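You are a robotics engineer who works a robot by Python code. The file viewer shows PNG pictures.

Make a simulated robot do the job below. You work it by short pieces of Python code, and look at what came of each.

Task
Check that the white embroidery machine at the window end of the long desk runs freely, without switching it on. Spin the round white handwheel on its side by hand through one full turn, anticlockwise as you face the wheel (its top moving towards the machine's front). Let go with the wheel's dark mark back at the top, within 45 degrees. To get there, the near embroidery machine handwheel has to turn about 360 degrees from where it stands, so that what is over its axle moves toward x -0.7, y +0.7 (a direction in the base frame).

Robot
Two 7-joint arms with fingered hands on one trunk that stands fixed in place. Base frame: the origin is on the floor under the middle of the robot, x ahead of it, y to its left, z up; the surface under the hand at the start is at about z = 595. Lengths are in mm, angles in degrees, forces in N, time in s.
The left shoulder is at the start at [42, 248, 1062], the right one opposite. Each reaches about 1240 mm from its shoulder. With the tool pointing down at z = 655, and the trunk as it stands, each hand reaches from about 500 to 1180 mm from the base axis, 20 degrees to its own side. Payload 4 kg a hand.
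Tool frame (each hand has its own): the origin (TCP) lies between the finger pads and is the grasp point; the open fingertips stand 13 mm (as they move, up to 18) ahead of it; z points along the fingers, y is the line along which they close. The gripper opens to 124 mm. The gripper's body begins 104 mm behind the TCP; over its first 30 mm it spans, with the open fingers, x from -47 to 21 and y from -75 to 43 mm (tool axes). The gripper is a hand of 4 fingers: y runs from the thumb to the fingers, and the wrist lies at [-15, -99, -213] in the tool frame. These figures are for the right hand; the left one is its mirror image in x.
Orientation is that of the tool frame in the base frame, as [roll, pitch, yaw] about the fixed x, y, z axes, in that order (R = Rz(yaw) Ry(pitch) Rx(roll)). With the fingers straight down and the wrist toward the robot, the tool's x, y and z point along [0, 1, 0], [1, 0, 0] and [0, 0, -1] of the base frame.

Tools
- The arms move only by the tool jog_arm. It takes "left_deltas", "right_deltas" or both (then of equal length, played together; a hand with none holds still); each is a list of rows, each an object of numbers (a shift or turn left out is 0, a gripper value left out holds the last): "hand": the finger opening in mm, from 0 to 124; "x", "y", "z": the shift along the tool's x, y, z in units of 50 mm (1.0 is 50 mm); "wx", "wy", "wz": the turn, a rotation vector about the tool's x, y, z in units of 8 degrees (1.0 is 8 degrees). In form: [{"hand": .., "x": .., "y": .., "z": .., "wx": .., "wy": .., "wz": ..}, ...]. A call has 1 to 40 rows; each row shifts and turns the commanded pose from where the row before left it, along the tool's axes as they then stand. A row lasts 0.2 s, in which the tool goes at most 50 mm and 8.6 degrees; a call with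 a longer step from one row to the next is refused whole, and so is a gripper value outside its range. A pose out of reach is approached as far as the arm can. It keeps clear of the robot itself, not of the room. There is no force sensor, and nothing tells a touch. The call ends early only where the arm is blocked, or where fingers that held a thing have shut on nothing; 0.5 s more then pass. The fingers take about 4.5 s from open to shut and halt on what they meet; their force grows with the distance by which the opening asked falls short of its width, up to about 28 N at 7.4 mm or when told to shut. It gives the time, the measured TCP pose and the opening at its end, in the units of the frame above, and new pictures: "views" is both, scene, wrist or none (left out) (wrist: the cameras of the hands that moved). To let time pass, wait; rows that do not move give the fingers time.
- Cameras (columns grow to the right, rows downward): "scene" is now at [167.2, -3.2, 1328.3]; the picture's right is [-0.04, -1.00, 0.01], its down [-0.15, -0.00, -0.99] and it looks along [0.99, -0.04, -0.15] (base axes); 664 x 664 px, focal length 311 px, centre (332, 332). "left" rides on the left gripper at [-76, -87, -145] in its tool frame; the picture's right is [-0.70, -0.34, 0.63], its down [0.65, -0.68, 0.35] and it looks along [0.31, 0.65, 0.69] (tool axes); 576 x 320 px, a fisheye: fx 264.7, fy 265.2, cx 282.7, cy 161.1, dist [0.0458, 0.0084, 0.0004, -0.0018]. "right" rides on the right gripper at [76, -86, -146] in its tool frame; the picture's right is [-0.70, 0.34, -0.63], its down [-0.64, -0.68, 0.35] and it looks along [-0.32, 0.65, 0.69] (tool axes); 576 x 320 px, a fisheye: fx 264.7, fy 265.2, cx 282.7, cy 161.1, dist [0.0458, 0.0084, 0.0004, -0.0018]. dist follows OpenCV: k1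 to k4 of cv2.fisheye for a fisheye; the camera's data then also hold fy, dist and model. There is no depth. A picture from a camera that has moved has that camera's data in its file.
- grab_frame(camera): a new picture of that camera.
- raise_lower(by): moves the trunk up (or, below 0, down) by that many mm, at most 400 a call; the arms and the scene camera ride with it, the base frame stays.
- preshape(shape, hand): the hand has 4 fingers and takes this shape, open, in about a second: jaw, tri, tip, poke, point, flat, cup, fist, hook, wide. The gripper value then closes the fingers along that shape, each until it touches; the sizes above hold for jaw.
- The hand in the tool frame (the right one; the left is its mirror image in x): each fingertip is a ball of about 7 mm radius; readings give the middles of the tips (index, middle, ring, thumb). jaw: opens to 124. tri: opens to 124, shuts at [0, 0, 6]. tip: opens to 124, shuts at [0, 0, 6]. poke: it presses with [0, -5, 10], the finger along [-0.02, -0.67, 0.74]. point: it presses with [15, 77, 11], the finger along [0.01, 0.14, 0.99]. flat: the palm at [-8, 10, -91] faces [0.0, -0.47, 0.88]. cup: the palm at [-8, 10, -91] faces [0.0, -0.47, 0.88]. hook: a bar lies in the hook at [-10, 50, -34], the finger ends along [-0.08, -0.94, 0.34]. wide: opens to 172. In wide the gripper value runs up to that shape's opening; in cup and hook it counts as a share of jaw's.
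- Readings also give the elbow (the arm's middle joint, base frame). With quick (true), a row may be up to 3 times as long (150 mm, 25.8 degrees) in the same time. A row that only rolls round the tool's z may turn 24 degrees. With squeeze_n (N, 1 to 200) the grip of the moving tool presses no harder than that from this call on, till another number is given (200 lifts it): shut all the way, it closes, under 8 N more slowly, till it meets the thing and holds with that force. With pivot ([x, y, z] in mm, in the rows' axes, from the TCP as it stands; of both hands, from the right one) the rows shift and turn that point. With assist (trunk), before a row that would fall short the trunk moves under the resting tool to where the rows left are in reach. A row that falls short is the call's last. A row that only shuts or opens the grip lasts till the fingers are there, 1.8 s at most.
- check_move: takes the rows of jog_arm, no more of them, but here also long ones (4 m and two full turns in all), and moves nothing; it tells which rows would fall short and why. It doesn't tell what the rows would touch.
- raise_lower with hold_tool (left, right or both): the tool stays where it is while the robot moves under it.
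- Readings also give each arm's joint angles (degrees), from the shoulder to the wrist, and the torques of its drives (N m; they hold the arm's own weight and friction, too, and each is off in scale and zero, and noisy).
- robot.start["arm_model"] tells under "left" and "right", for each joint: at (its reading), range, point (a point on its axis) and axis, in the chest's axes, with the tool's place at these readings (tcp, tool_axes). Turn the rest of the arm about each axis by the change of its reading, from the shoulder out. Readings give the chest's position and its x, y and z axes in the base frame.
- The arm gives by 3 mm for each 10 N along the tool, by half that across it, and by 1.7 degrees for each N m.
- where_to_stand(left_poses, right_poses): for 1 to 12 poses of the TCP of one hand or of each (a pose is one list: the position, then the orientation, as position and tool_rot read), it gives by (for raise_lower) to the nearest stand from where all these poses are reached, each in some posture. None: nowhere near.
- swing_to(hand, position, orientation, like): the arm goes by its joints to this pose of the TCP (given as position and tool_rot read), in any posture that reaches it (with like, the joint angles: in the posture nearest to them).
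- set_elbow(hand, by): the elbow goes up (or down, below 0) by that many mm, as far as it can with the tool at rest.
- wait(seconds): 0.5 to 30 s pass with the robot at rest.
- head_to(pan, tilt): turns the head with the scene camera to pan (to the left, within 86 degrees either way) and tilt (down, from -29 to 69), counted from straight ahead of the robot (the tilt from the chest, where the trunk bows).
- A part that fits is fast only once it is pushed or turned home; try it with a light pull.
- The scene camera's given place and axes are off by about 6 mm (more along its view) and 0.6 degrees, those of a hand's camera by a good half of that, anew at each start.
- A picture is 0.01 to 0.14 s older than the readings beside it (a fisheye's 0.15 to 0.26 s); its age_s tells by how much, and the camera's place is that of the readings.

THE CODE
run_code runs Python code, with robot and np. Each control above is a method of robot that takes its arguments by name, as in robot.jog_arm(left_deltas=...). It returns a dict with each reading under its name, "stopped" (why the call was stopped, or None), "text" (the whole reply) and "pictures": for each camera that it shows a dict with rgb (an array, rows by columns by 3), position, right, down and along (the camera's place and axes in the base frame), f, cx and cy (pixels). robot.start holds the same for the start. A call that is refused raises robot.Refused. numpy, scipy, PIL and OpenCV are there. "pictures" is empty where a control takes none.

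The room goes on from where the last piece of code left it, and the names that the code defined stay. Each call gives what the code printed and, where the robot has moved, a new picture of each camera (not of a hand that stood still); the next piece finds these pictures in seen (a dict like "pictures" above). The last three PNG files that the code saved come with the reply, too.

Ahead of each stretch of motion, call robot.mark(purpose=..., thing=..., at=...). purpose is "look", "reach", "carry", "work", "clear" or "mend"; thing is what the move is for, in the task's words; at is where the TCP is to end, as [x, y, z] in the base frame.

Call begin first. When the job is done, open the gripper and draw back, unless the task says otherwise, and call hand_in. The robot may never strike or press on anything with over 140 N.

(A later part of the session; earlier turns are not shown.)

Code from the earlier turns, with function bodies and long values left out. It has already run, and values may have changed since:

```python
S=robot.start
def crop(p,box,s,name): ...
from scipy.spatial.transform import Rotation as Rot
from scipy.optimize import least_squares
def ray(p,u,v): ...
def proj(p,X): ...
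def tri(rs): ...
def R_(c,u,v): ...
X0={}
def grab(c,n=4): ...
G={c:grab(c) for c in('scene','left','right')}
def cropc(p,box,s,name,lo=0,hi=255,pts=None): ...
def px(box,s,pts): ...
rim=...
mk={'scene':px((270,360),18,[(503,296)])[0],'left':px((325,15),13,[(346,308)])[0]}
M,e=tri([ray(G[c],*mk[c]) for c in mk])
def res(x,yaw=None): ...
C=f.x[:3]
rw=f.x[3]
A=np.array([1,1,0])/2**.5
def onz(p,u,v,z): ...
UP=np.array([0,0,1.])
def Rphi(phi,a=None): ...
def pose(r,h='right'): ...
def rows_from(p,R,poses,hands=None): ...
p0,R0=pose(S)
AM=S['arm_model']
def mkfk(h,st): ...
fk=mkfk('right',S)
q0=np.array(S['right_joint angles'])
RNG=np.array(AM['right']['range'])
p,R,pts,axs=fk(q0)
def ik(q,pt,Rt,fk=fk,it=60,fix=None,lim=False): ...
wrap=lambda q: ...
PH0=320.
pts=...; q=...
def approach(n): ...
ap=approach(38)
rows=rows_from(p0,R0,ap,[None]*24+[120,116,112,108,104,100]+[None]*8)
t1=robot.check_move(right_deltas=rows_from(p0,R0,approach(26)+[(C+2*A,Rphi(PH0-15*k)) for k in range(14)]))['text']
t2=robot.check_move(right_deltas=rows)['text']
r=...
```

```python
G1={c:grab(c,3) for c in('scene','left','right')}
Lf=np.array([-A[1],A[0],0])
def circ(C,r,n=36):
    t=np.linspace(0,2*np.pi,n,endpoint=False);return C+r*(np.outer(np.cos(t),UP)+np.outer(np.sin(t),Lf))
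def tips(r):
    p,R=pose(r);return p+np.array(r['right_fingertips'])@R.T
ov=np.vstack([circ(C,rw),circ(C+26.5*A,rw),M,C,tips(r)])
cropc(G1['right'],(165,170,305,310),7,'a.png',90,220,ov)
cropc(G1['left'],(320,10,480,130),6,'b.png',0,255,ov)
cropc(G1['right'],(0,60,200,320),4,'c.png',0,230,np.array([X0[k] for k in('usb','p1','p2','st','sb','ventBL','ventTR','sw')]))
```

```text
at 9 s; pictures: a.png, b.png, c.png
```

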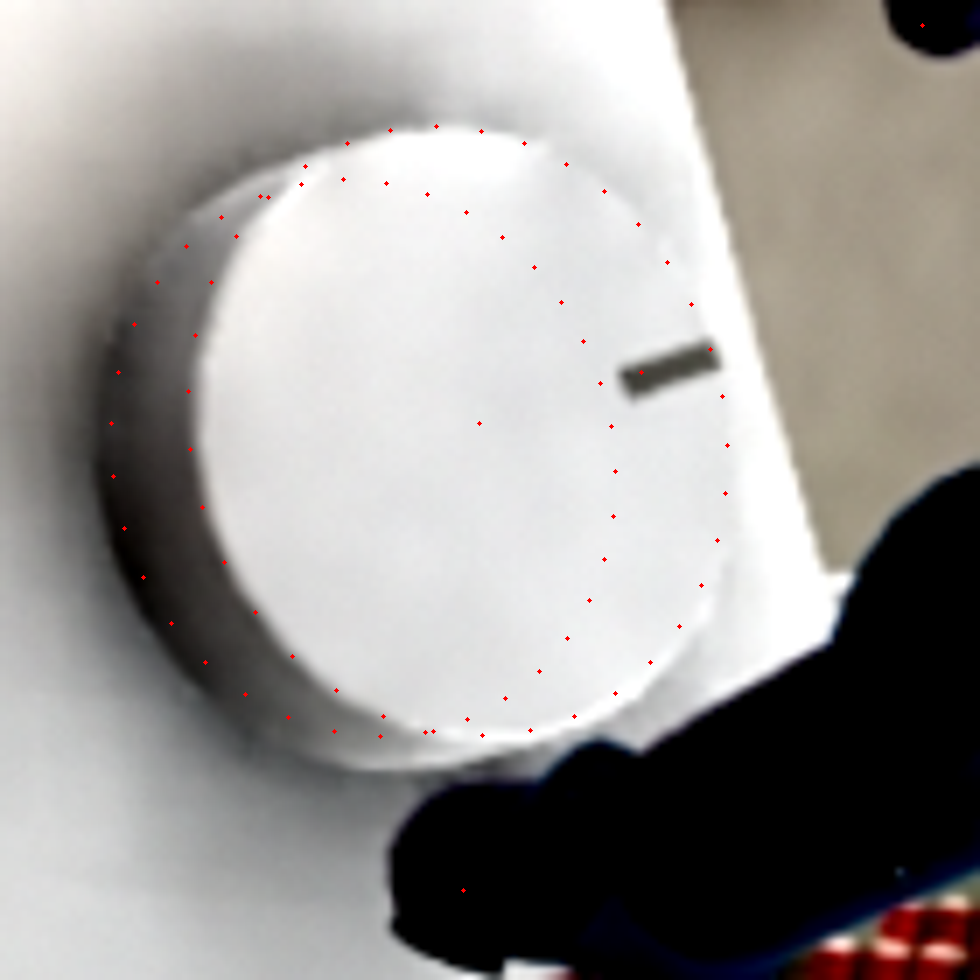

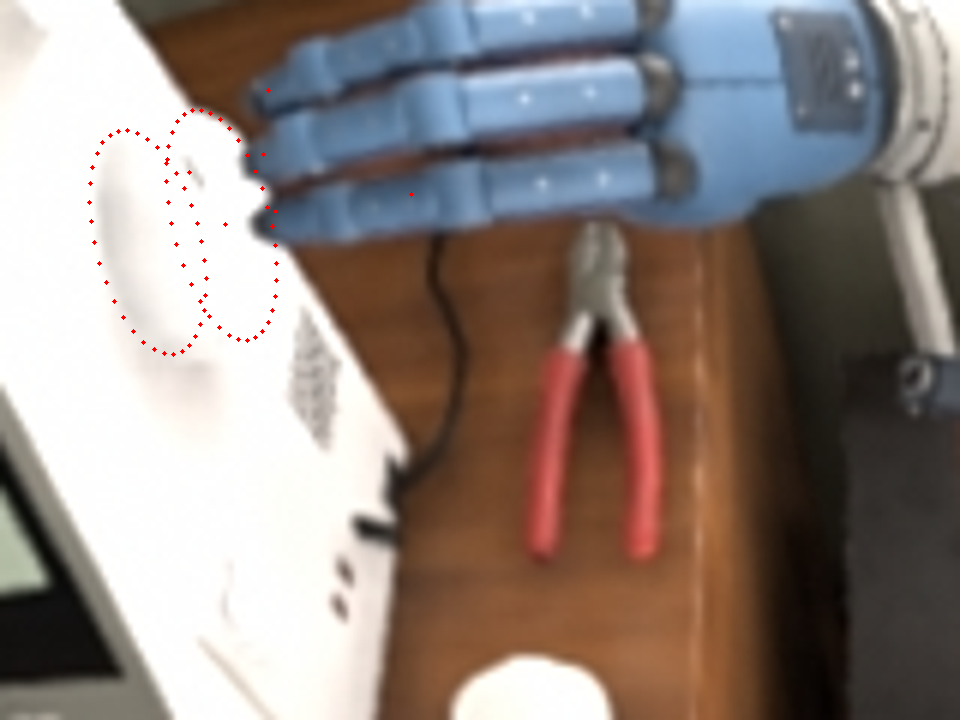

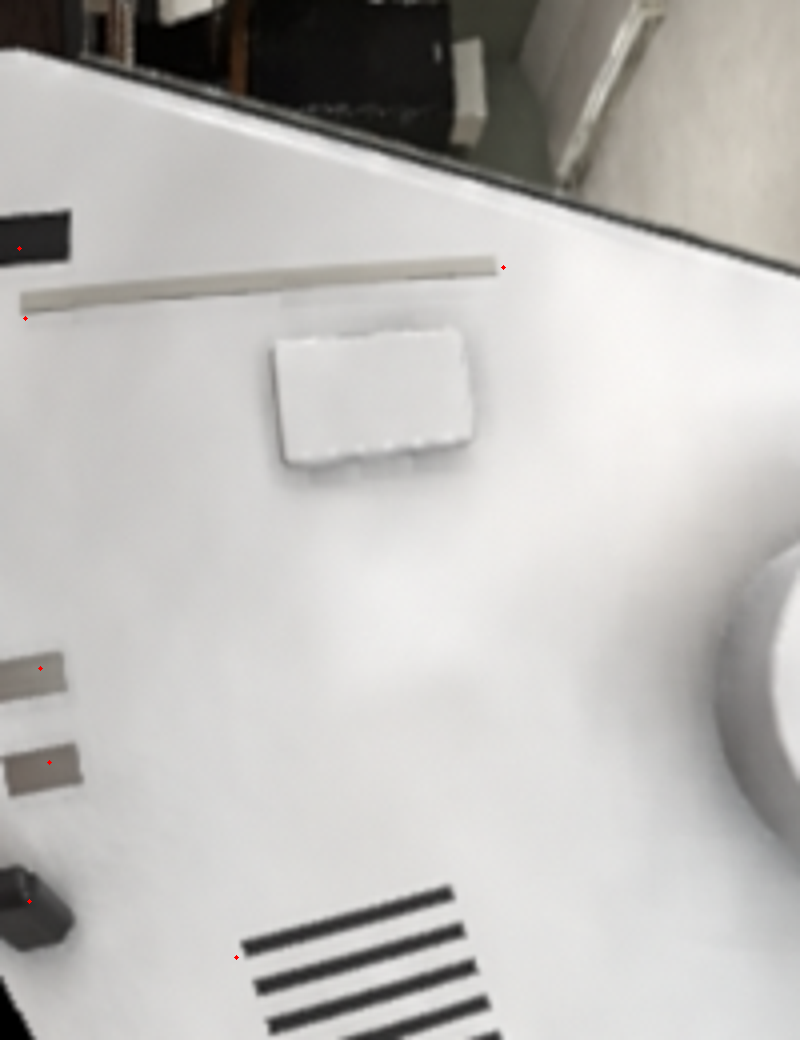

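```python
C1=C+np.array([0.3,-0.3,0.8]);PG=C1+8*A
p,R=pose(r)
ss=[.15,.4,.68,.9,1]
poses=[(p+(PG-p)*s,Rphi(PH0)) for s in ss]
rows=rows_from(p,Rphi(PH0),poses)+[{'hand':64}]
robot.mark(purpose='reach',thing='embroidery machine handwheel',at=PG.tolist())
r=robot.jog_arm(right_deltas=rows);print(r['text']);print(PG)
def look(r):
    g={c:grab(c,2) for c in('scene','left','right')}
    ov=np.vstack([circ(C1,rw),C1,tips(r)])
    cropc(g['right'],(180,90,400,300),4,'a.png',0,230,ov)
    cropc(g['left'],(300,0,460,120),6,'b.png',0,255)
    cropc(g['scene'],(250,330,400,450),6,'c.png',0,255)
    T=tips(r)-C1;print('tip depth',T@A,'radius',np.linalg.norm(T-np.outer(T@A,A),axis=1))
    d=pose(r)[0]-C1;print('tcp off (axial, front, up)',d@A,d@Lf,d[2])
    return g
G2=look(r)
```

```text
time_s: 11.7
left_position: [685.2, 228.4, 1241.3]
left_tool_rot: [-179.9, 0.0, 90.1]
left_gripper_width: 123.7
left_shape: jaw
left_fingertips: [[-8.1, 68.7, 4.4], [8.6, 68.8, 5.2], [26.0, 69.7, 0.6], [-0.1, -69.2, 0.6]]
left_joint angles: [113.9, 45.5, -61.0, 105.1, 77.9, -105.9, 54.1]
left_joint torques: [27.14, -1.53, 15.67, -4.13, -0.34, 0.4, 0.04]
left_elbow: [410.8, 597.2, 1180.1]
right_position: [995.4, 61.8, 1055.3]
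right_tool_rot: [90.3, 39.9, 134.8]
right_gripper_width: 75.3
right_shape: jaw
right_fingertips: [[8.1, 41.0, 4.0], [-8.9, 42.2, 3.5], [-25.0, 43.0, -0.5], [-0.3, -49.2, 4.2]]
right_joint angles: [66.9, 12.8, -34.4, 71.2, -38.2, 36.1, 50.1]
right_joint torques: [59.54, -9.77, 14.57, 16.91, 2.21, 1.43, 0.53]
right_elbow: [491.9, -342.3, 816.6]
right joints allow a turn about the tool's z of: [120.0, -210.0]
trunk travel left (down, up): [-225.0, 253.0]
chest position: [10.8, 0.8, 1064.4]
chest axes: [[0.987, -0.0001, -0.1609], [0.0, 1.0, -0.0006], [0.1609, 0.0006, 0.987]]
head pan, tilt: [-2.1, -0.5]
[ 995.609   66.276 1059.461]
tip depth [9.016 8.479 4.442 8.519] radius [36.822 38.02  45.187 54.358]
tcp off (axial, front, up) 4.687849565507526 -3.0172007795551217 -4.161244766209393
at 12 s; pictures: scene, right, a.png, b.png, c.png
```

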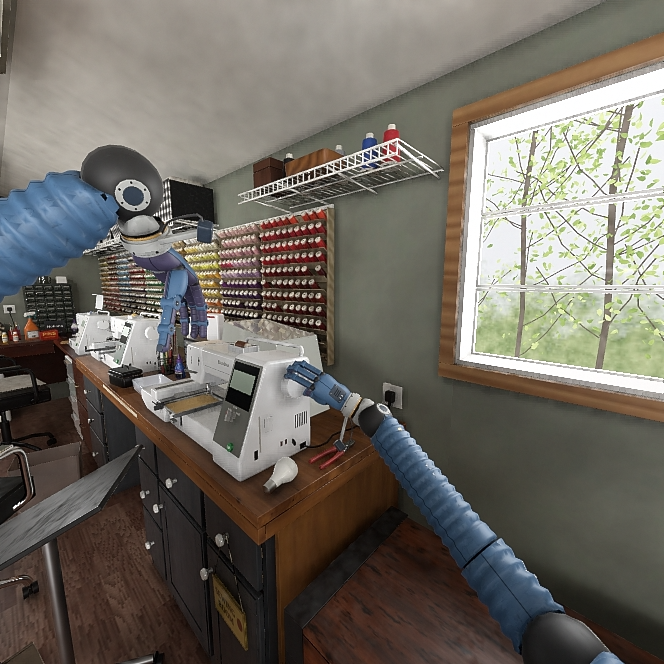

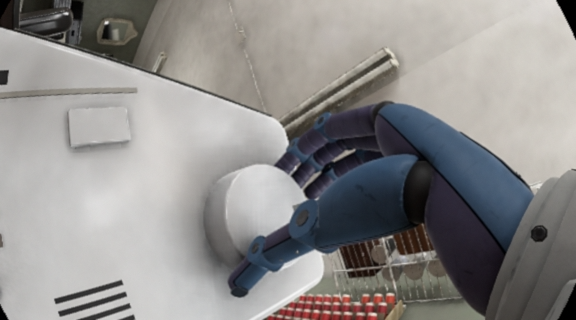

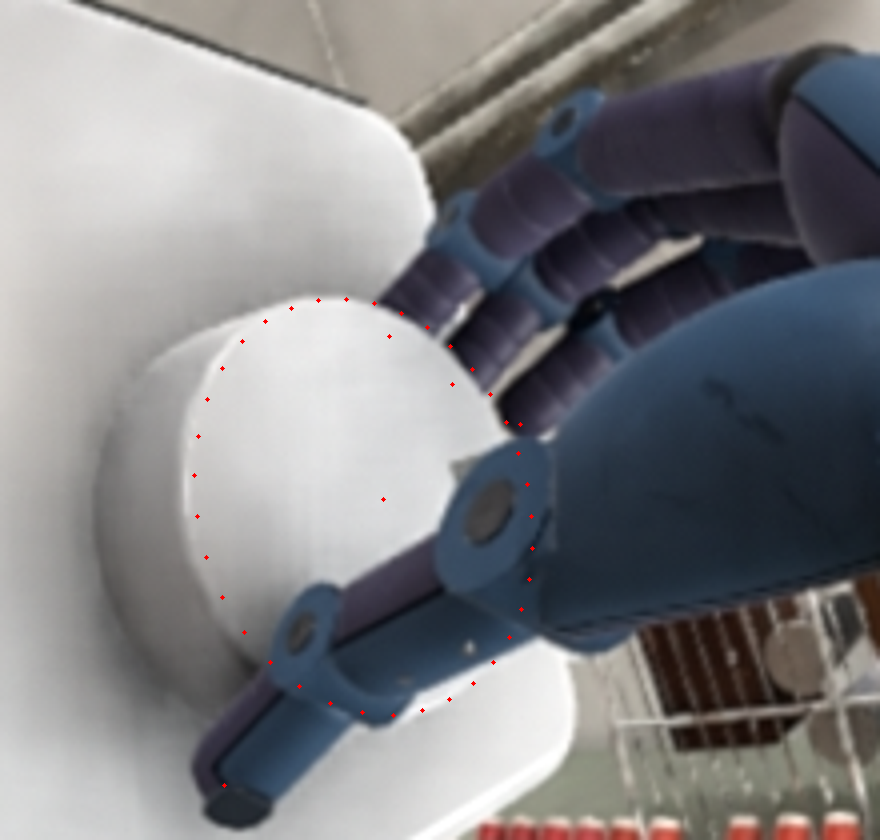

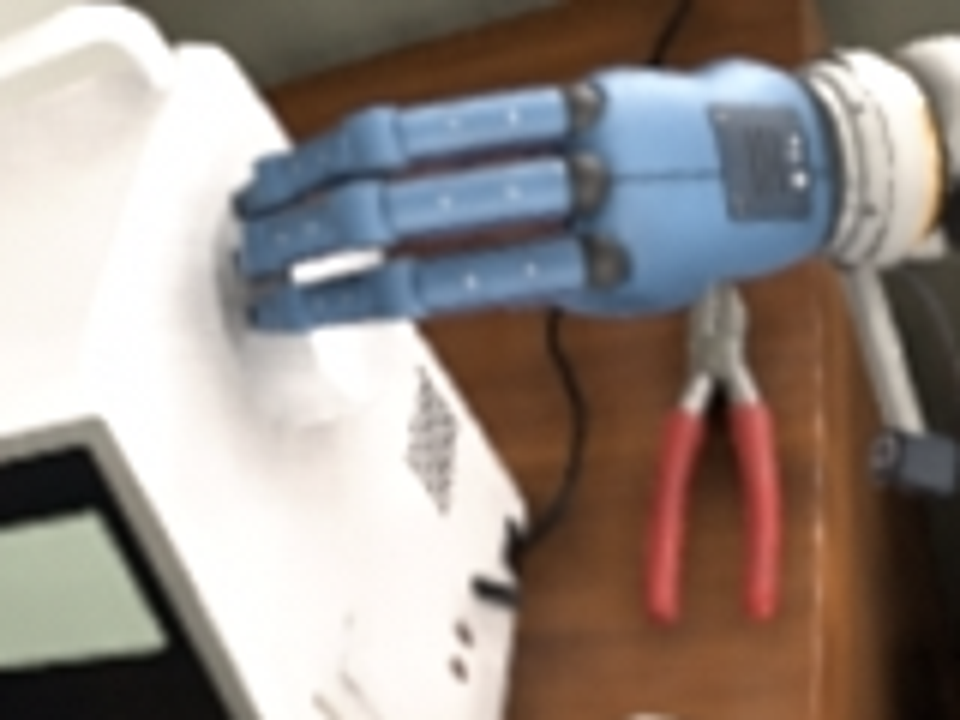

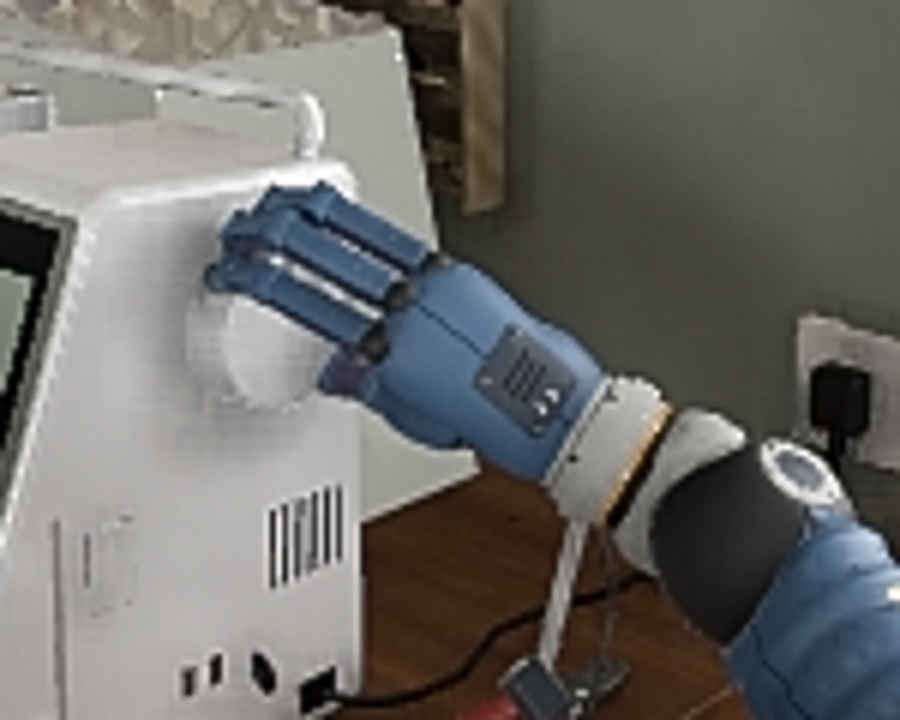

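```python
cropc(G1['right'],(165,170,305,310),7,'a.png',170,225)
cropc(G2['right'],(195,150,335,300),7,'b.png',100,225)
fk2=mkfk('right',r);p_,R_t,pts,axs=fk2(r['right_joint angles'])
Jv=np.cross(axs,(p_-pts)/1000)
dt=np.array(r['right_joint torques'])-np.array([49.16,3.21,17.15,10.21,0.84,-0.23,0.29])
Fh=np.linalg.lstsq(Jv,dt,rcond=None)[0];print('force by hand, tool axes',R_t.T@Fh,Jv@Fh-dt)
```

```text
force by hand, tool axes [-0.122 13.605 13.157] [-0.459 -0.21   0.423  0.53  -0.501 -0.872 -0.202]
at 12 s; pictures: a.png, b.png
```

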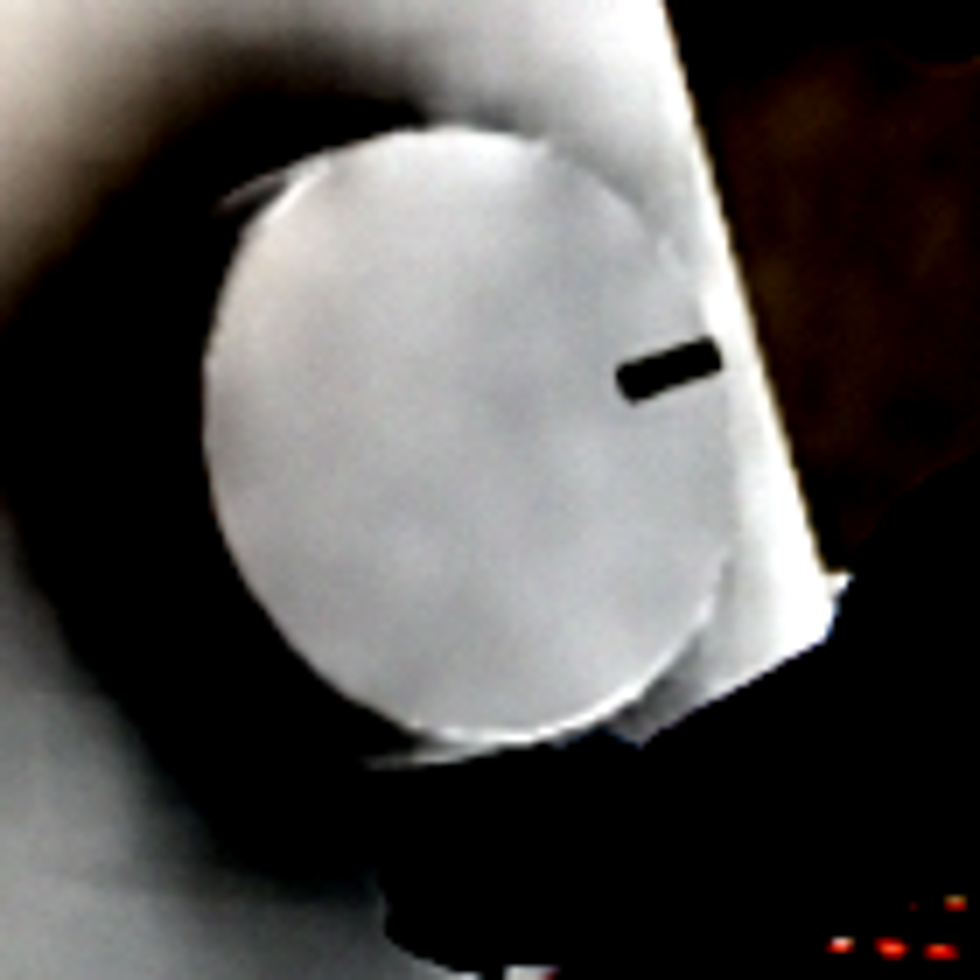

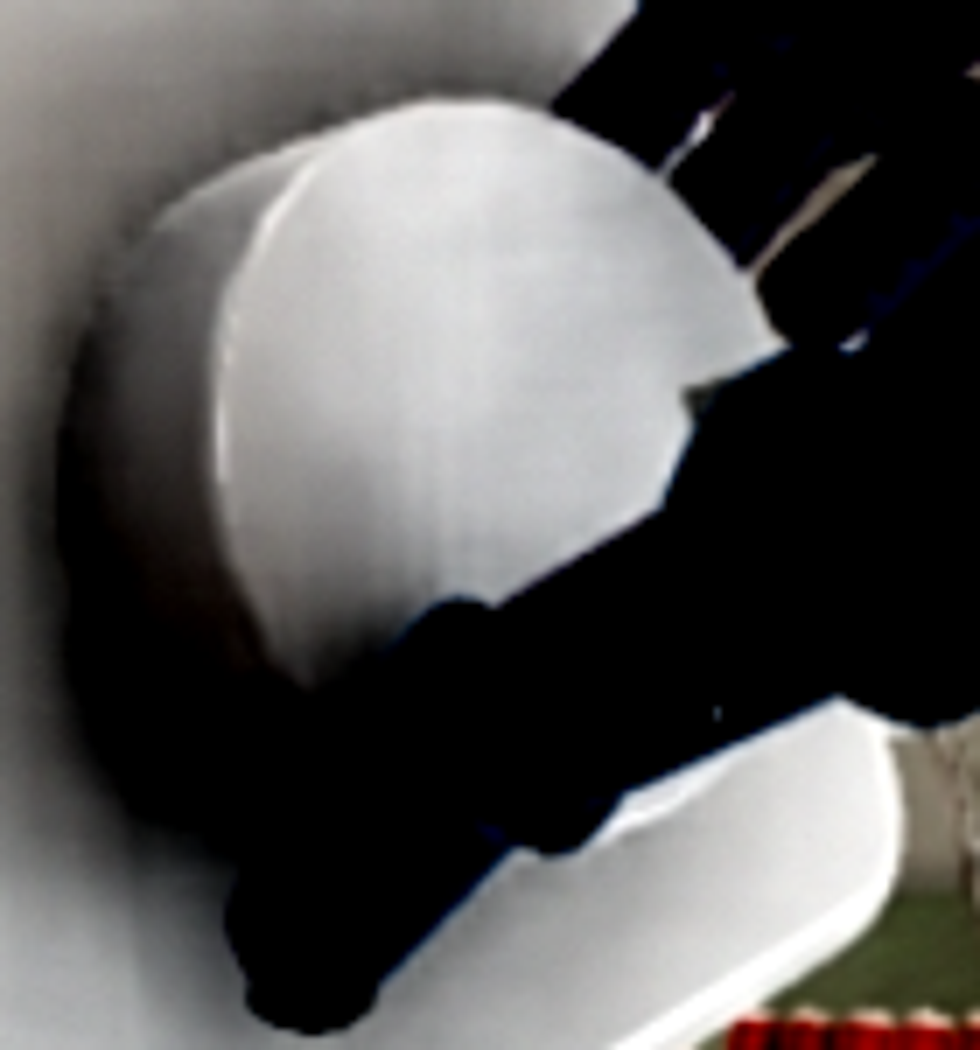

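```python
rim1=px((165,170),7,[(450,125),(550,148),(640,212),(700,305),(737,450),(728,570),(690,655),(620,712),(510,742),(410,722),(320,675),(245,595),(205,490),(198,380),(225,265),(290,185),(360,141)])
rim2=px((195,150),7,[(460,97),(550,113),(660,178),(745,270),(775,335),(690,800),(620,838),(265,660),(222,550),(210,430),(222,310),(265,210),(340,130)])
def rres(p,rimp,Cc,rr):
    out=[]
    for uv in rimp:
        o,d=ray(p,*uv);X=o+d*((Cc-o)@A)/(d@A);out.append(np.linalg.norm(X-Cc)-rr)
    return np.array(out)
B=np.stack([A,Lf,UP])
for rr in(35,36,37):
    for p,rp in((G1['right'],rim1),(G2['right'],rim2)):
        f=least_squares(lambda x:rres(p,rp,x,rr),C1);print(rr,B@(f.x-C1),np.abs(f.fun).max().round(2))
f=least_squares(lambda x:np.r_[rres(G1['right'],rim1,x[:3],x[3]),rres(G2['right'],rim2,x[:3],x[3])],[*C1,36]);print(B@(f.x[:3]-C1),f.x[3])
f=least_squares(lambda x:np.r_[rres(G1['right'],rim1,x[:3],x[3]),rres(G2['right'],rim2,x[:3],x[3]),.7*rres(G['right'],rim['right'],x[:3],x[3]),.4*rres(G['scene'],rim['scene'],x[:3],x[3])],[*C1,36]);print(B@(f.x[:3]-C1),f.x[3])
Mx,e=tri([ray(G[c],*mk[c]) for c in mk]+[ray(G1['right'],*px((165,170),7,[(669,370)])[0])]);print(B@(Mx-C1),e)
```

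```text
35 [-12.656  -0.342  -6.884] 1.2
35 [-9.016  0.271 -9.758] 0.49
36 [-7.487 -0.419 -3.793] 1.24
36 [-5.232  0.213 -6.649] 0.5
37 [-2.318 -0.496 -0.702] 1.27
37 [-1.447  0.155 -3.54 ] 0.51
[11.519 -0.333  7.355] 40.033511039857096
[ 1.278 -0.223  0.122] 37.644283211032004
[-1.938  0.831 25.302] [1.2, 0.9, 1.9]
at 12 s; pictures: none, as the robot has not moved
```

```python
import re,ast
def cmdpos(r):
    t=robot.check_move(right_deltas=[{'x':0}])['text']
    T=np.array(ast.literal_eval(re.search(r'\[\[.*\]\]',t).group(0)))
    return (T-np.array(r['right_fingertips'])@pose(r)[1].T).mean(0)
pc=cmdpos(r);print(pc,B@(pc-C1),B@(pose(r)[0]-C1))
print(robot.check_move(right_deltas=[{'wz':-1.5}]*16)['text'])
```

```text
[ 995.608   66.253 1059.808] [ 7.984 -0.016  0.347] [ 4.688 -3.017 -4.161]
every row is in reach
right fingertips at the last pose, as now bent (base frame): [[1025.0, 43.0, 1041.0], [1017.0, 50.0, 1027.0], [1008.0, 53.0, 1014.0], [970.0, 97.0, 1090.0]]
at 12 s; pictures: scene
```

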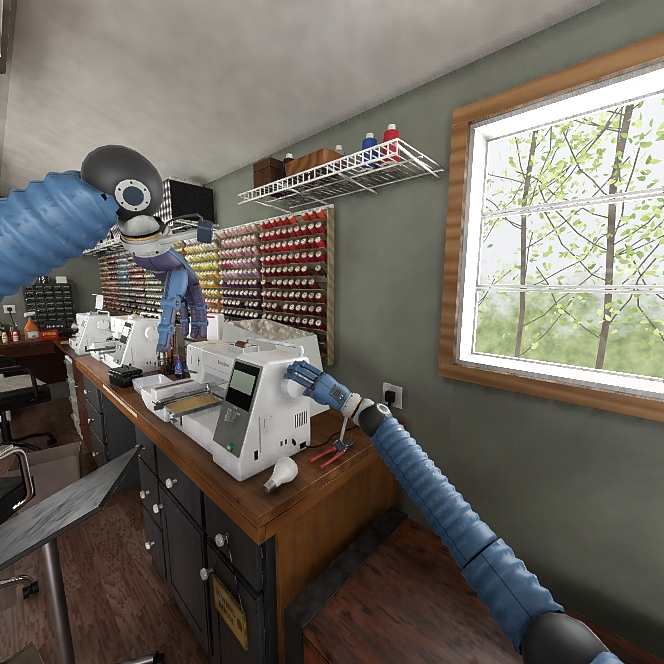

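```python
C2=C1-1.2*UP
def ease(n):
    w=np.ones(n);w[[0,-1]]=.35;w[[1,-2]]=.7;return np.cumsum(w)/w.sum()
def onax(phi,depth=8,off=-2.5):
    R=Rphi(phi);return C2+depth*A+off*R[:,1],R
cmd=(pc,Rphi(PH0))
d0=pc-onax(PH0)[0]
poses=[]
for i,s in enumerate(ease(25)):
    p,R=onax(PH0-182*s);poses.append((p+d0*max(0,1-(i+1)/3),R))
rows=rows_from(*cmd,poses)
t=robot.check_move(right_deltas=rows)['text'];print(t)
if t.startswith('every'):
    robot.mark(purpose='work',thing='embroidery machine handwheel',at=poses[-1][0].tolist())
    r=robot.jog_arm(right_deltas=rows);print(r['text']);cmd=poses[-1];print(B@(cmd[0]-C1))
    G3=look(r)
```

```text
every row is in reach
right fingertips at the last pose, as now bent (base frame): [[1021.0, 47.0, 1035.0], [1012.0, 55.0, 1023.0], [1002.0, 60.0, 1011.0], [973.0, 94.0, 1096.0]]
time_s: 17.0
left_position: [685.3, 228.8, 1240.5]
left_tool_rot: [-179.9, 0.1, 90.1]
left_gripper_width: 123.7
left_shape: jaw
left_fingertips: [[-8.1, 68.7, 4.4], [8.6, 68.8, 5.2], [26.0, 69.7, 0.6], [-0.1, -69.2, 0.6]]
left_joint angles: [113.8, 45.4, -61.1, 105.1, 77.8, -105.9, 54.0]
left_joint torques: [27.49, -0.38, 16.03, -3.4, -0.32, 0.27, 0.04]
left_elbow: [413.4, 596.1, 1176.1]
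right_position: [993.1, 65.4, 1056.1]
right_tool_rot: [-90.0, -42.1, -44.8]
right_gripper_width: 82.1
right_shape: jaw
right_fingertips: [[7.0, 45.9, 5.9], [-10.3, 45.0, 4.9], [-26.2, 36.2, -0.2], [1.3, -42.8, 8.8]]
right_joint angles: [99.9, 25.3, -84.1, 87.7, -140.1, 53.7, 10.4]
right_joint torques: [58.35, -1.46, 34.18, -1.15, -2.31, -1.99, 0.45]
right_elbow: [525.5, -436.0, 1073.8]
right joints allow a turn about the tool's z of: [300.0, -30.0]
trunk travel left (down, up): [-225.0, 253.0]
chest position: [8.9, 1.6, 1065.7]
chest axes: [[0.9871, -0.0003, -0.1602], [0.0001, 1.0, -0.0011], [0.1602, 0.0011, 0.9871]]
head pan, tilt: [-2.1, -0.5]
[8.    1.673 0.658]
tip depth [11.633 10.586  5.424 14.31 ] radius [47.763 48.599 47.927 41.142]
tcp off (axial, front, up) 5.607088381050076 1.1547292294454818 -3.3612447662094382
at 17 s; pictures: scene, right, a.png, b.png, c.png
```

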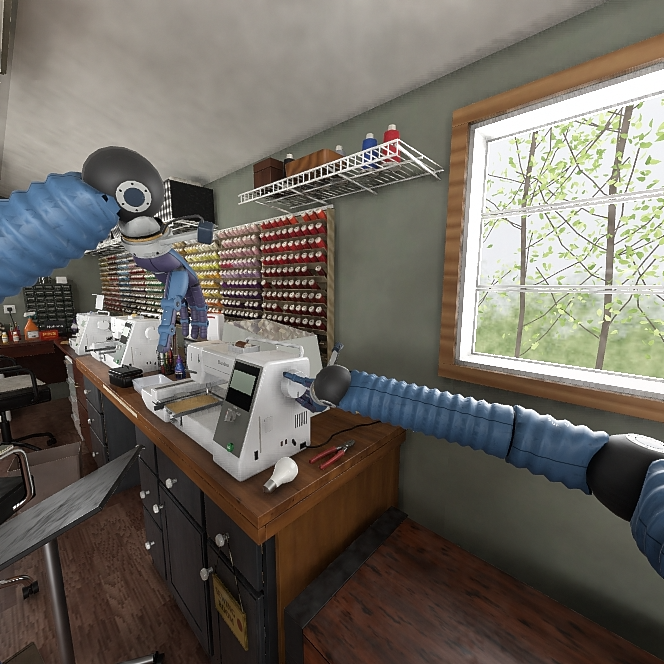

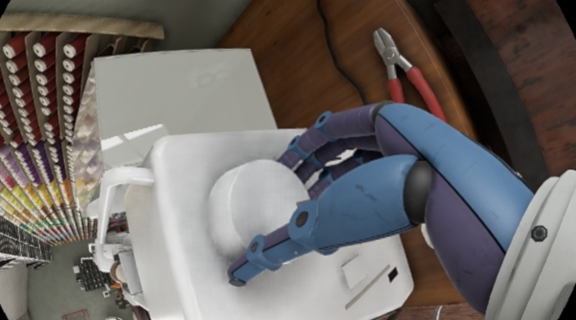

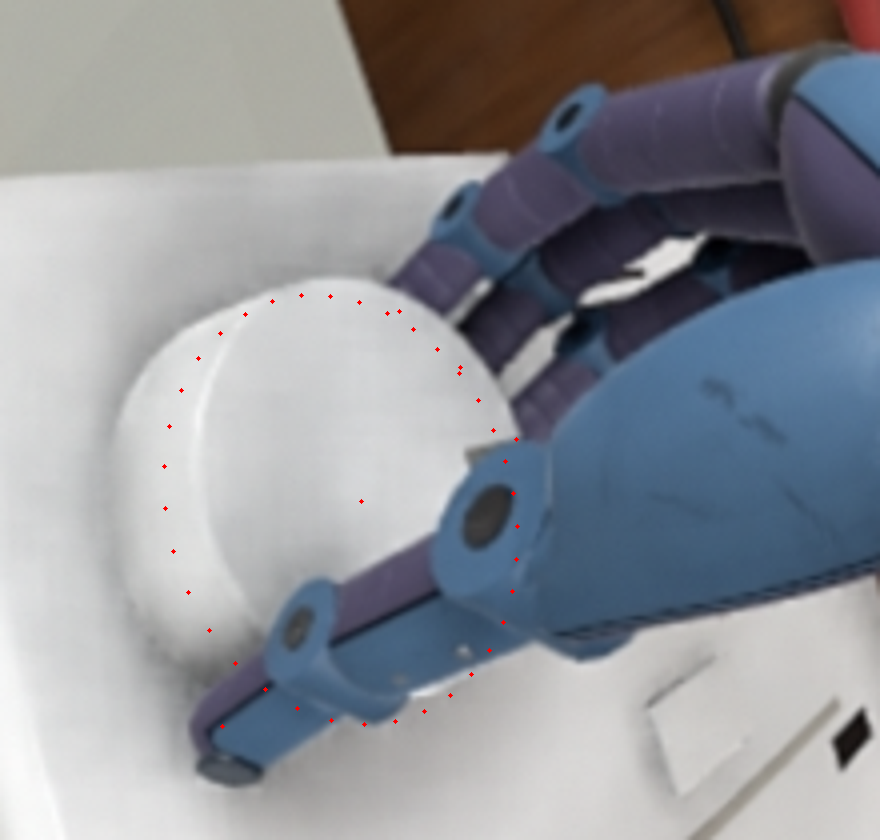

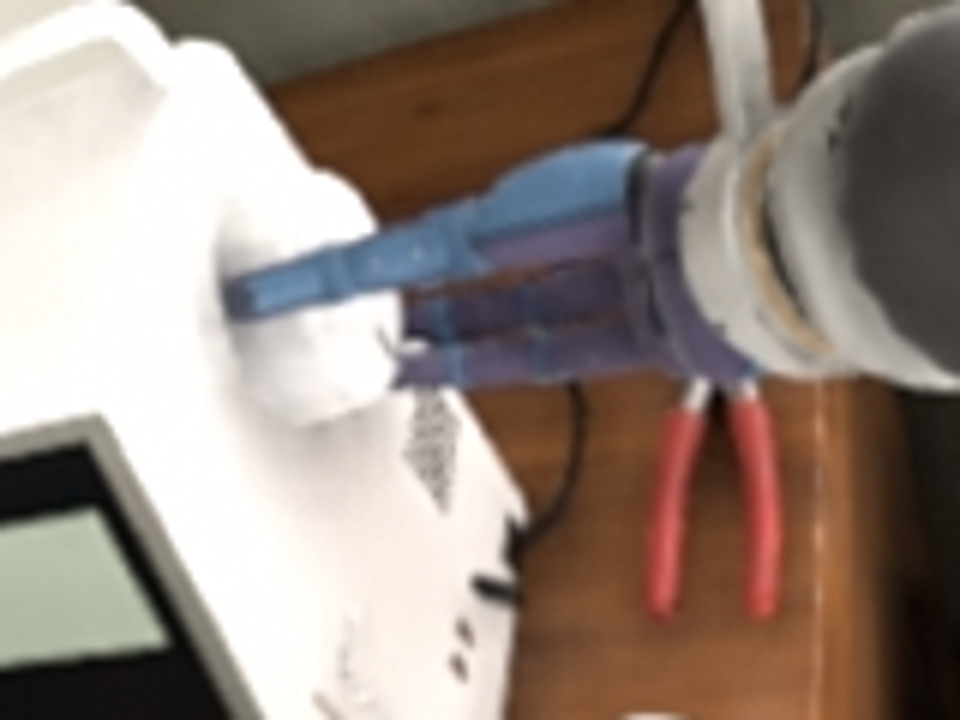

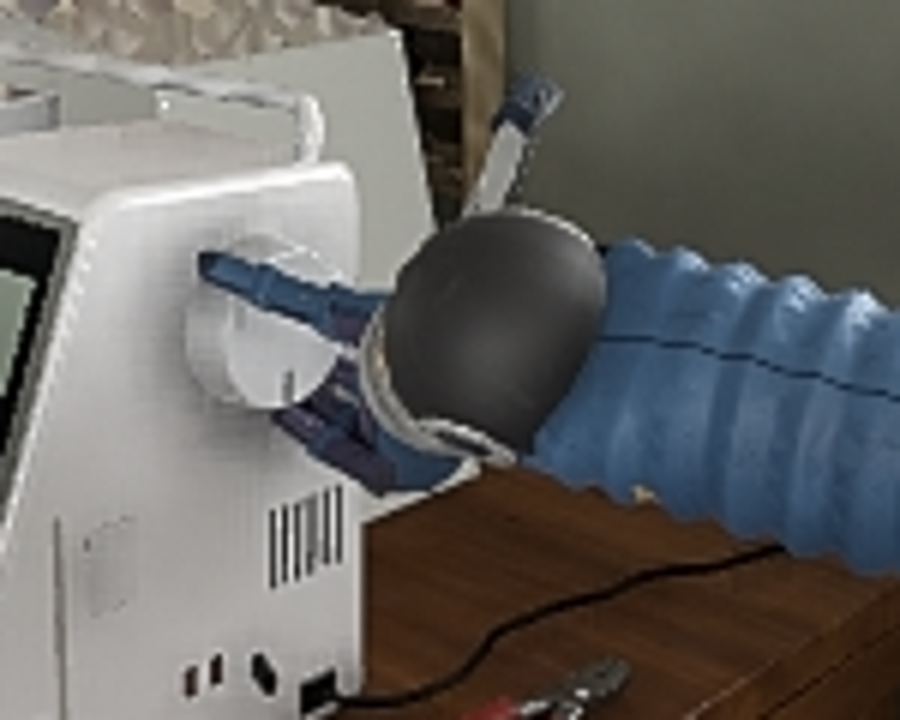

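```python
rim3=px((180,90),4,[(330,277),(390,288),(455,328),(500,385),(518,430),(425,694),(255,612),(215,555),(195,470),(205,380),(240,315)])
f=least_squares(lambda x:np.r_[rres(G3['right'],rim3,x[:3],x[3]),rres(G2['right'],rim2,x[:3],x[3])],[*C1,36]);print(B@(f.x[:3]-C1),f.x[3],np.abs(f.fun).max())
C2=C1-4.2*UP-0.5*Lf
PH1=318.
d0=cmd[0]-onax(138,8,-1.5)[0]
poses=[]
for i,s in enumerate(ease(15)):
    p,R=onax(138+(PH1-138)*s,8,-1.5);poses.append((p+d0*max(0,1-(i+1)/4),R))
back=rows_from(*cmd,poses)
t=robot.check_move(right_deltas=back+[{'wz':-1.5}]*16)['text'];print(t)
if t.startswith('every'):
    robot.mark(purpose='reach',thing='embroidery machine handwheel',at=poses[-1][0].tolist())
    r=robot.jog_arm(right_deltas=[{'hand':108}]+back+[{'hand':64}]);print(r['text']);cmd=poses[-1];print(B@(cmd[0]-C1))
    G4=look(r)
```

```text
[-2.826 -0.887 -4.589] 36.82875302304756 2.076583078909259
every row is in reach
right fingertips at the last pose, as now bent (base frame): [[1029.0, 39.0, 1033.0], [1022.0, 46.0, 1020.0], [1007.0, 54.0, 1011.0], [978.0, 94.0, 1080.0]]
time_s: 23.5
left_position: [685.1, 228.8, 1240.5]
left_tool_rot: [-179.9, 0.1, 90.0]
left_gripper_width: 123.7
left_shape: jaw
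left_fingertips: [[-8.1, 68.7, 4.4], [8.6, 68.8, 5.2], [26.0, 69.7, 0.6], [-0.1, -69.2, 0.6]]
left_joint angles: [113.8, 45.4, -61.1, 105.1, 77.8, -105.9, 54.0]
left_joint torques: [28.18, -0.5, 16.43, -3.61, -0.29, 0.29, 0.03]
left_elbow: [413.4, 596.1, 1176.1]
right_position: [996.4, 62.9, 1051.9]
right_tool_rot: [90.1, 42.2, 135.2]
right_gripper_width: 80.2
right_shape: jaw
right_fingertips: [[7.5, 42.3, 4.6], [-9.0, 43.9, 4.4], [-25.8, 37.8, 0.7], [-0.8, -46.2, 6.8]]
right_joint angles: [67.5, 12.9, -34.8, 70.0, -38.1, 38.3, 48.4]
right_joint torques: [54.76, -0.05, 16.69, 12.11, 1.2, -0.44, 0.3]
right_elbow: [493.4, -344.2, 818.0]
right joints allow a turn about the tool's z of: [120.0, -210.0]
trunk travel left (down, up): [-225.0, 253.0]
chest position: [8.8, 1.8, 1065.6]
chest axes: [[0.9871, -0.0003, -0.1601], [0.0001, 1.0, -0.0013], [0.1601, 0.0013, 0.9871]]
head pan, tilt: [-2.1, -0.5]
[ 8.    -1.504 -5.315]
tip depth [10.728 10.57   6.917 13.003] radius [36.249 36.829 37.917 53.818]
tcp off (axial, front, up) 6.1727738059992765 -2.946490101436466 -7.561244766209256
at 24 s; pictures: scene, right, a.png, b.png, c.png
```

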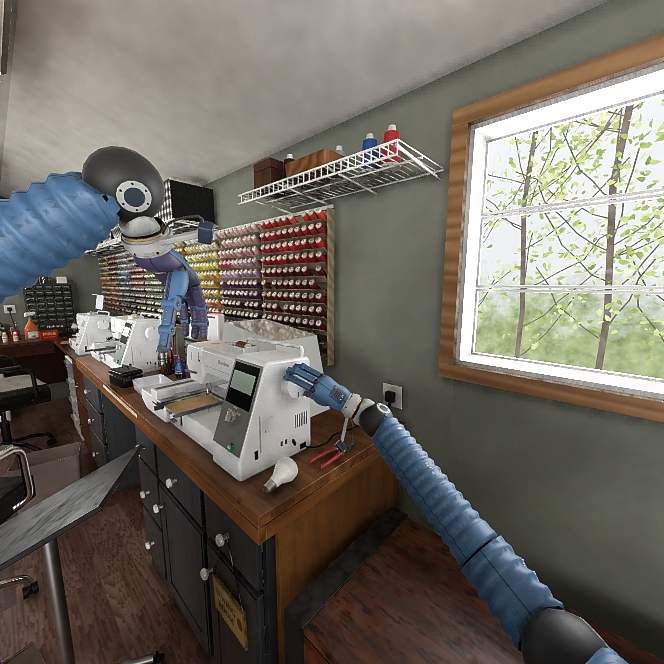

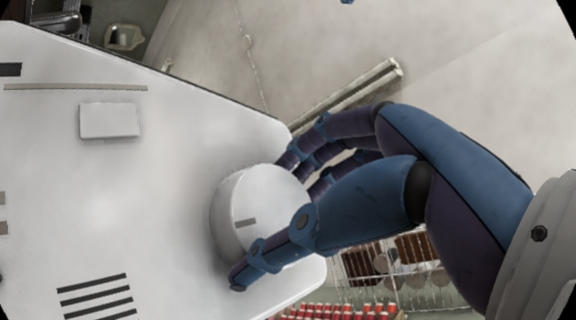

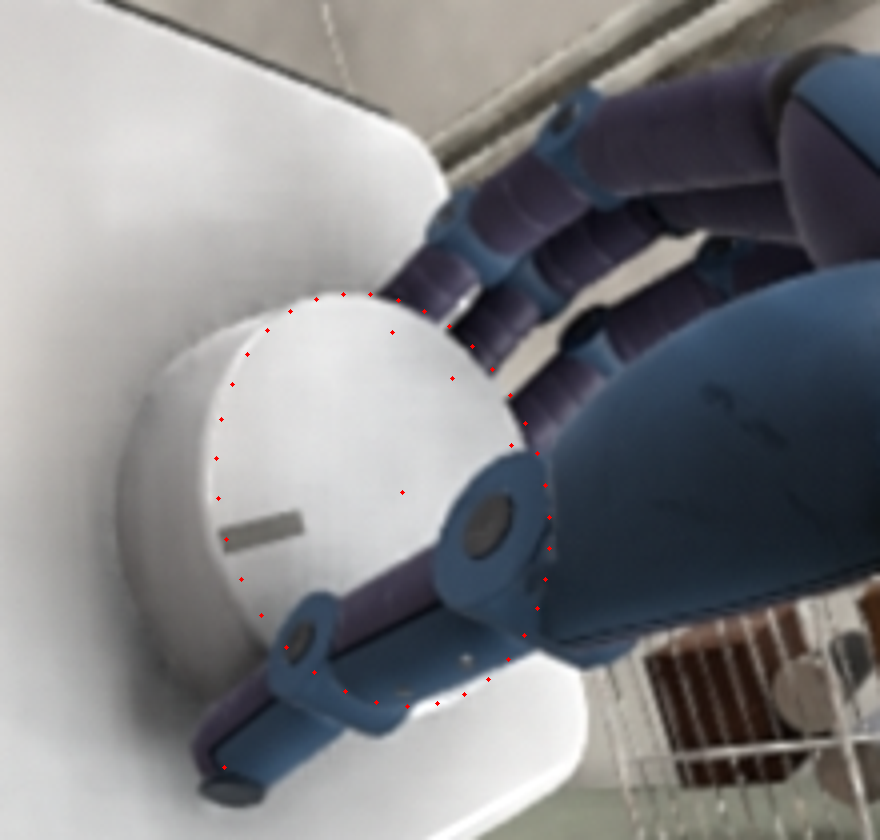

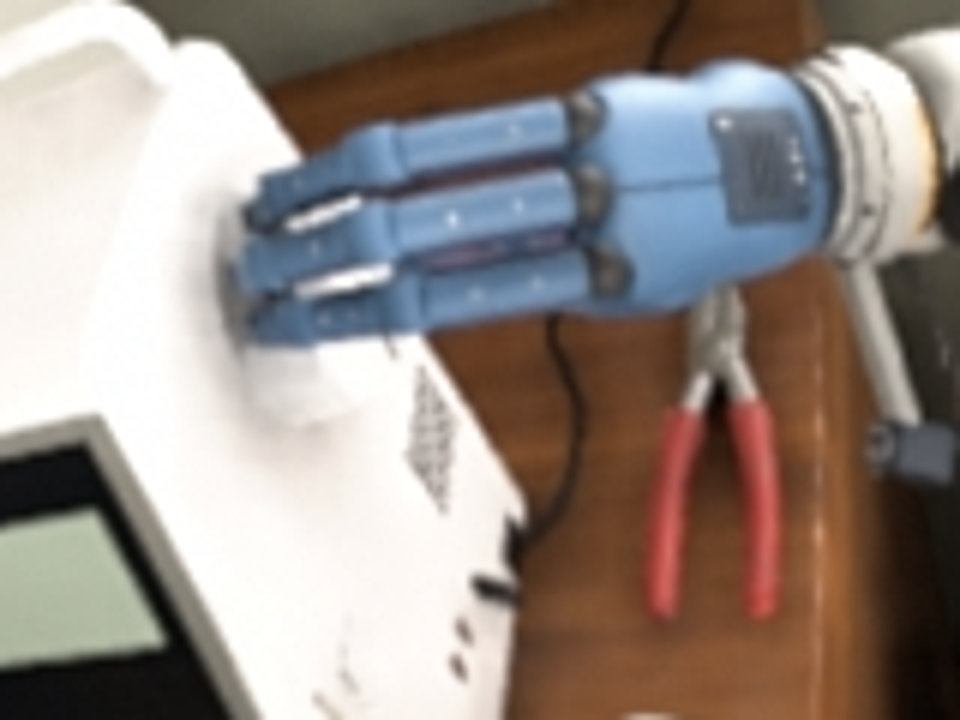

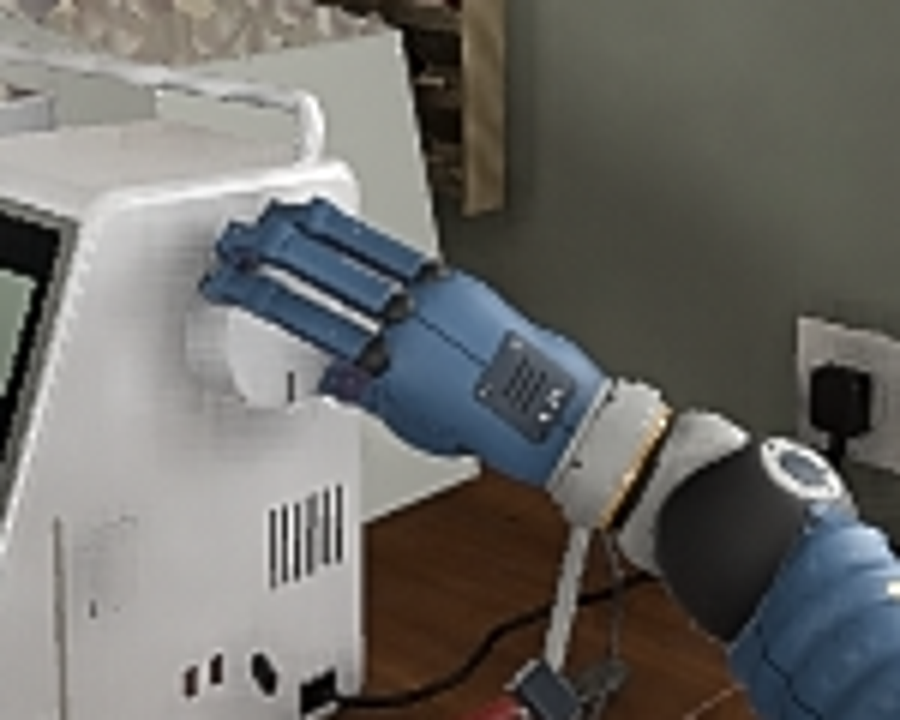

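```python
def markang(p,inner,outer):
    X=[]
    for uv in(inner,outer):
        o,d=ray(p,*uv);X.append(o+d*((C1-3*A-o)@A)/(d@A))
    v=X[1]-X[0];return np.degrees(np.arctan2(v@Lf,v@UP))
a0=markang(G1['right'],*px((165,170),7,[(624,386),(716,353)]));a1=markang(G4['right'],*px((180,90),4,[(303,521),(222,541)]))%360
print(a0,a1)
rest=float(np.clip(361-(a1-a0),172,188));print(rest)
poses=[onax(PH1-rest*s,8,-1.5) for s in ease(25)]
rows=rows_from(*cmd,poses)
t=robot.check_move(right_deltas=rows)['text'];print(t)
if t.startswith('every'):
    robot.mark(purpose='work',thing='embroidery machine handwheel',at=poses[-1][0].tolist())
    r=robot.jog_arm(right_deltas=rows);print(r['text']);cmd=poses[-1]
    G5=look(r)
```

```text
1.2107692384109698 179.231287973651
182.97948126475995
every row is in reach
right fingertips at the last pose, as now bent (base frame): [[1025.0, 44.0, 1032.0], [1017.0, 52.0, 1019.0], [1002.0, 60.0, 1011.0], [977.0, 94.0, 1088.0]]
time_s: 28.9
left_position: [684.9, 228.1, 1239.2]
left_tool_rot: [-179.9, 0.1, 90.1]
left_gripper_width: 123.7
left_shape: jaw
left_fingertips: [[-8.1, 68.7, 4.4], [8.6, 68.8, 5.2], [26.0, 69.7, 0.6], [-0.1, -69.2, 0.6]]
left_joint angles: [113.7, 45.4, -61.0, 105.1, 77.8, -105.9, 54.0]
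left_joint torques: [27.99, -0.64, 16.43, -3.45, -0.31, 0.19, 0.07]
left_elbow: [413.4, 596.1, 1176.1]
right_position: [995.4, 63.7, 1056.8]
right_tool_rot: [-90.1, -44.9, -44.7]
right_gripper_width: 80.5
right_shape: jaw
right_fingertips: [[7.5, 42.3, 4.6], [-9.0, 43.9, 4.4], [-25.8, 37.8, 0.7], [-0.6, -43.4, 8.5]]
right_joint angles: [100.0, 25.3, -84.8, 87.6, -142.4, 53.7, 10.1]
right_joint torques: [52.17, -4.08, 27.66, 0.95, -0.76, -1.78, 0.12]
right_elbow: [526.7, -437.6, 1076.3]
right joints allow a turn about the tool's z of: [300.0, -20.0]
trunk travel left (down, up): [-225.0, 253.0]
chest position: [8.6, 1.4, 1065.7]
chest axes: [[0.9871, -0.0002, -0.1598], [0.0, 1.0, -0.0009], [0.1598, 0.0009, 0.9871]]
head pan, tilt: [-2.1, -0.5]
tip depth [10.742 10.484  6.709 14.444] radius [45.863 47.951 48.703 40.372]
tcp off (axial, front, up) 6.03135244976197 -1.6736978953006776 -2.6612447662093928
at 29 s; pictures: scene, right, a.png, b.png, c.png
```

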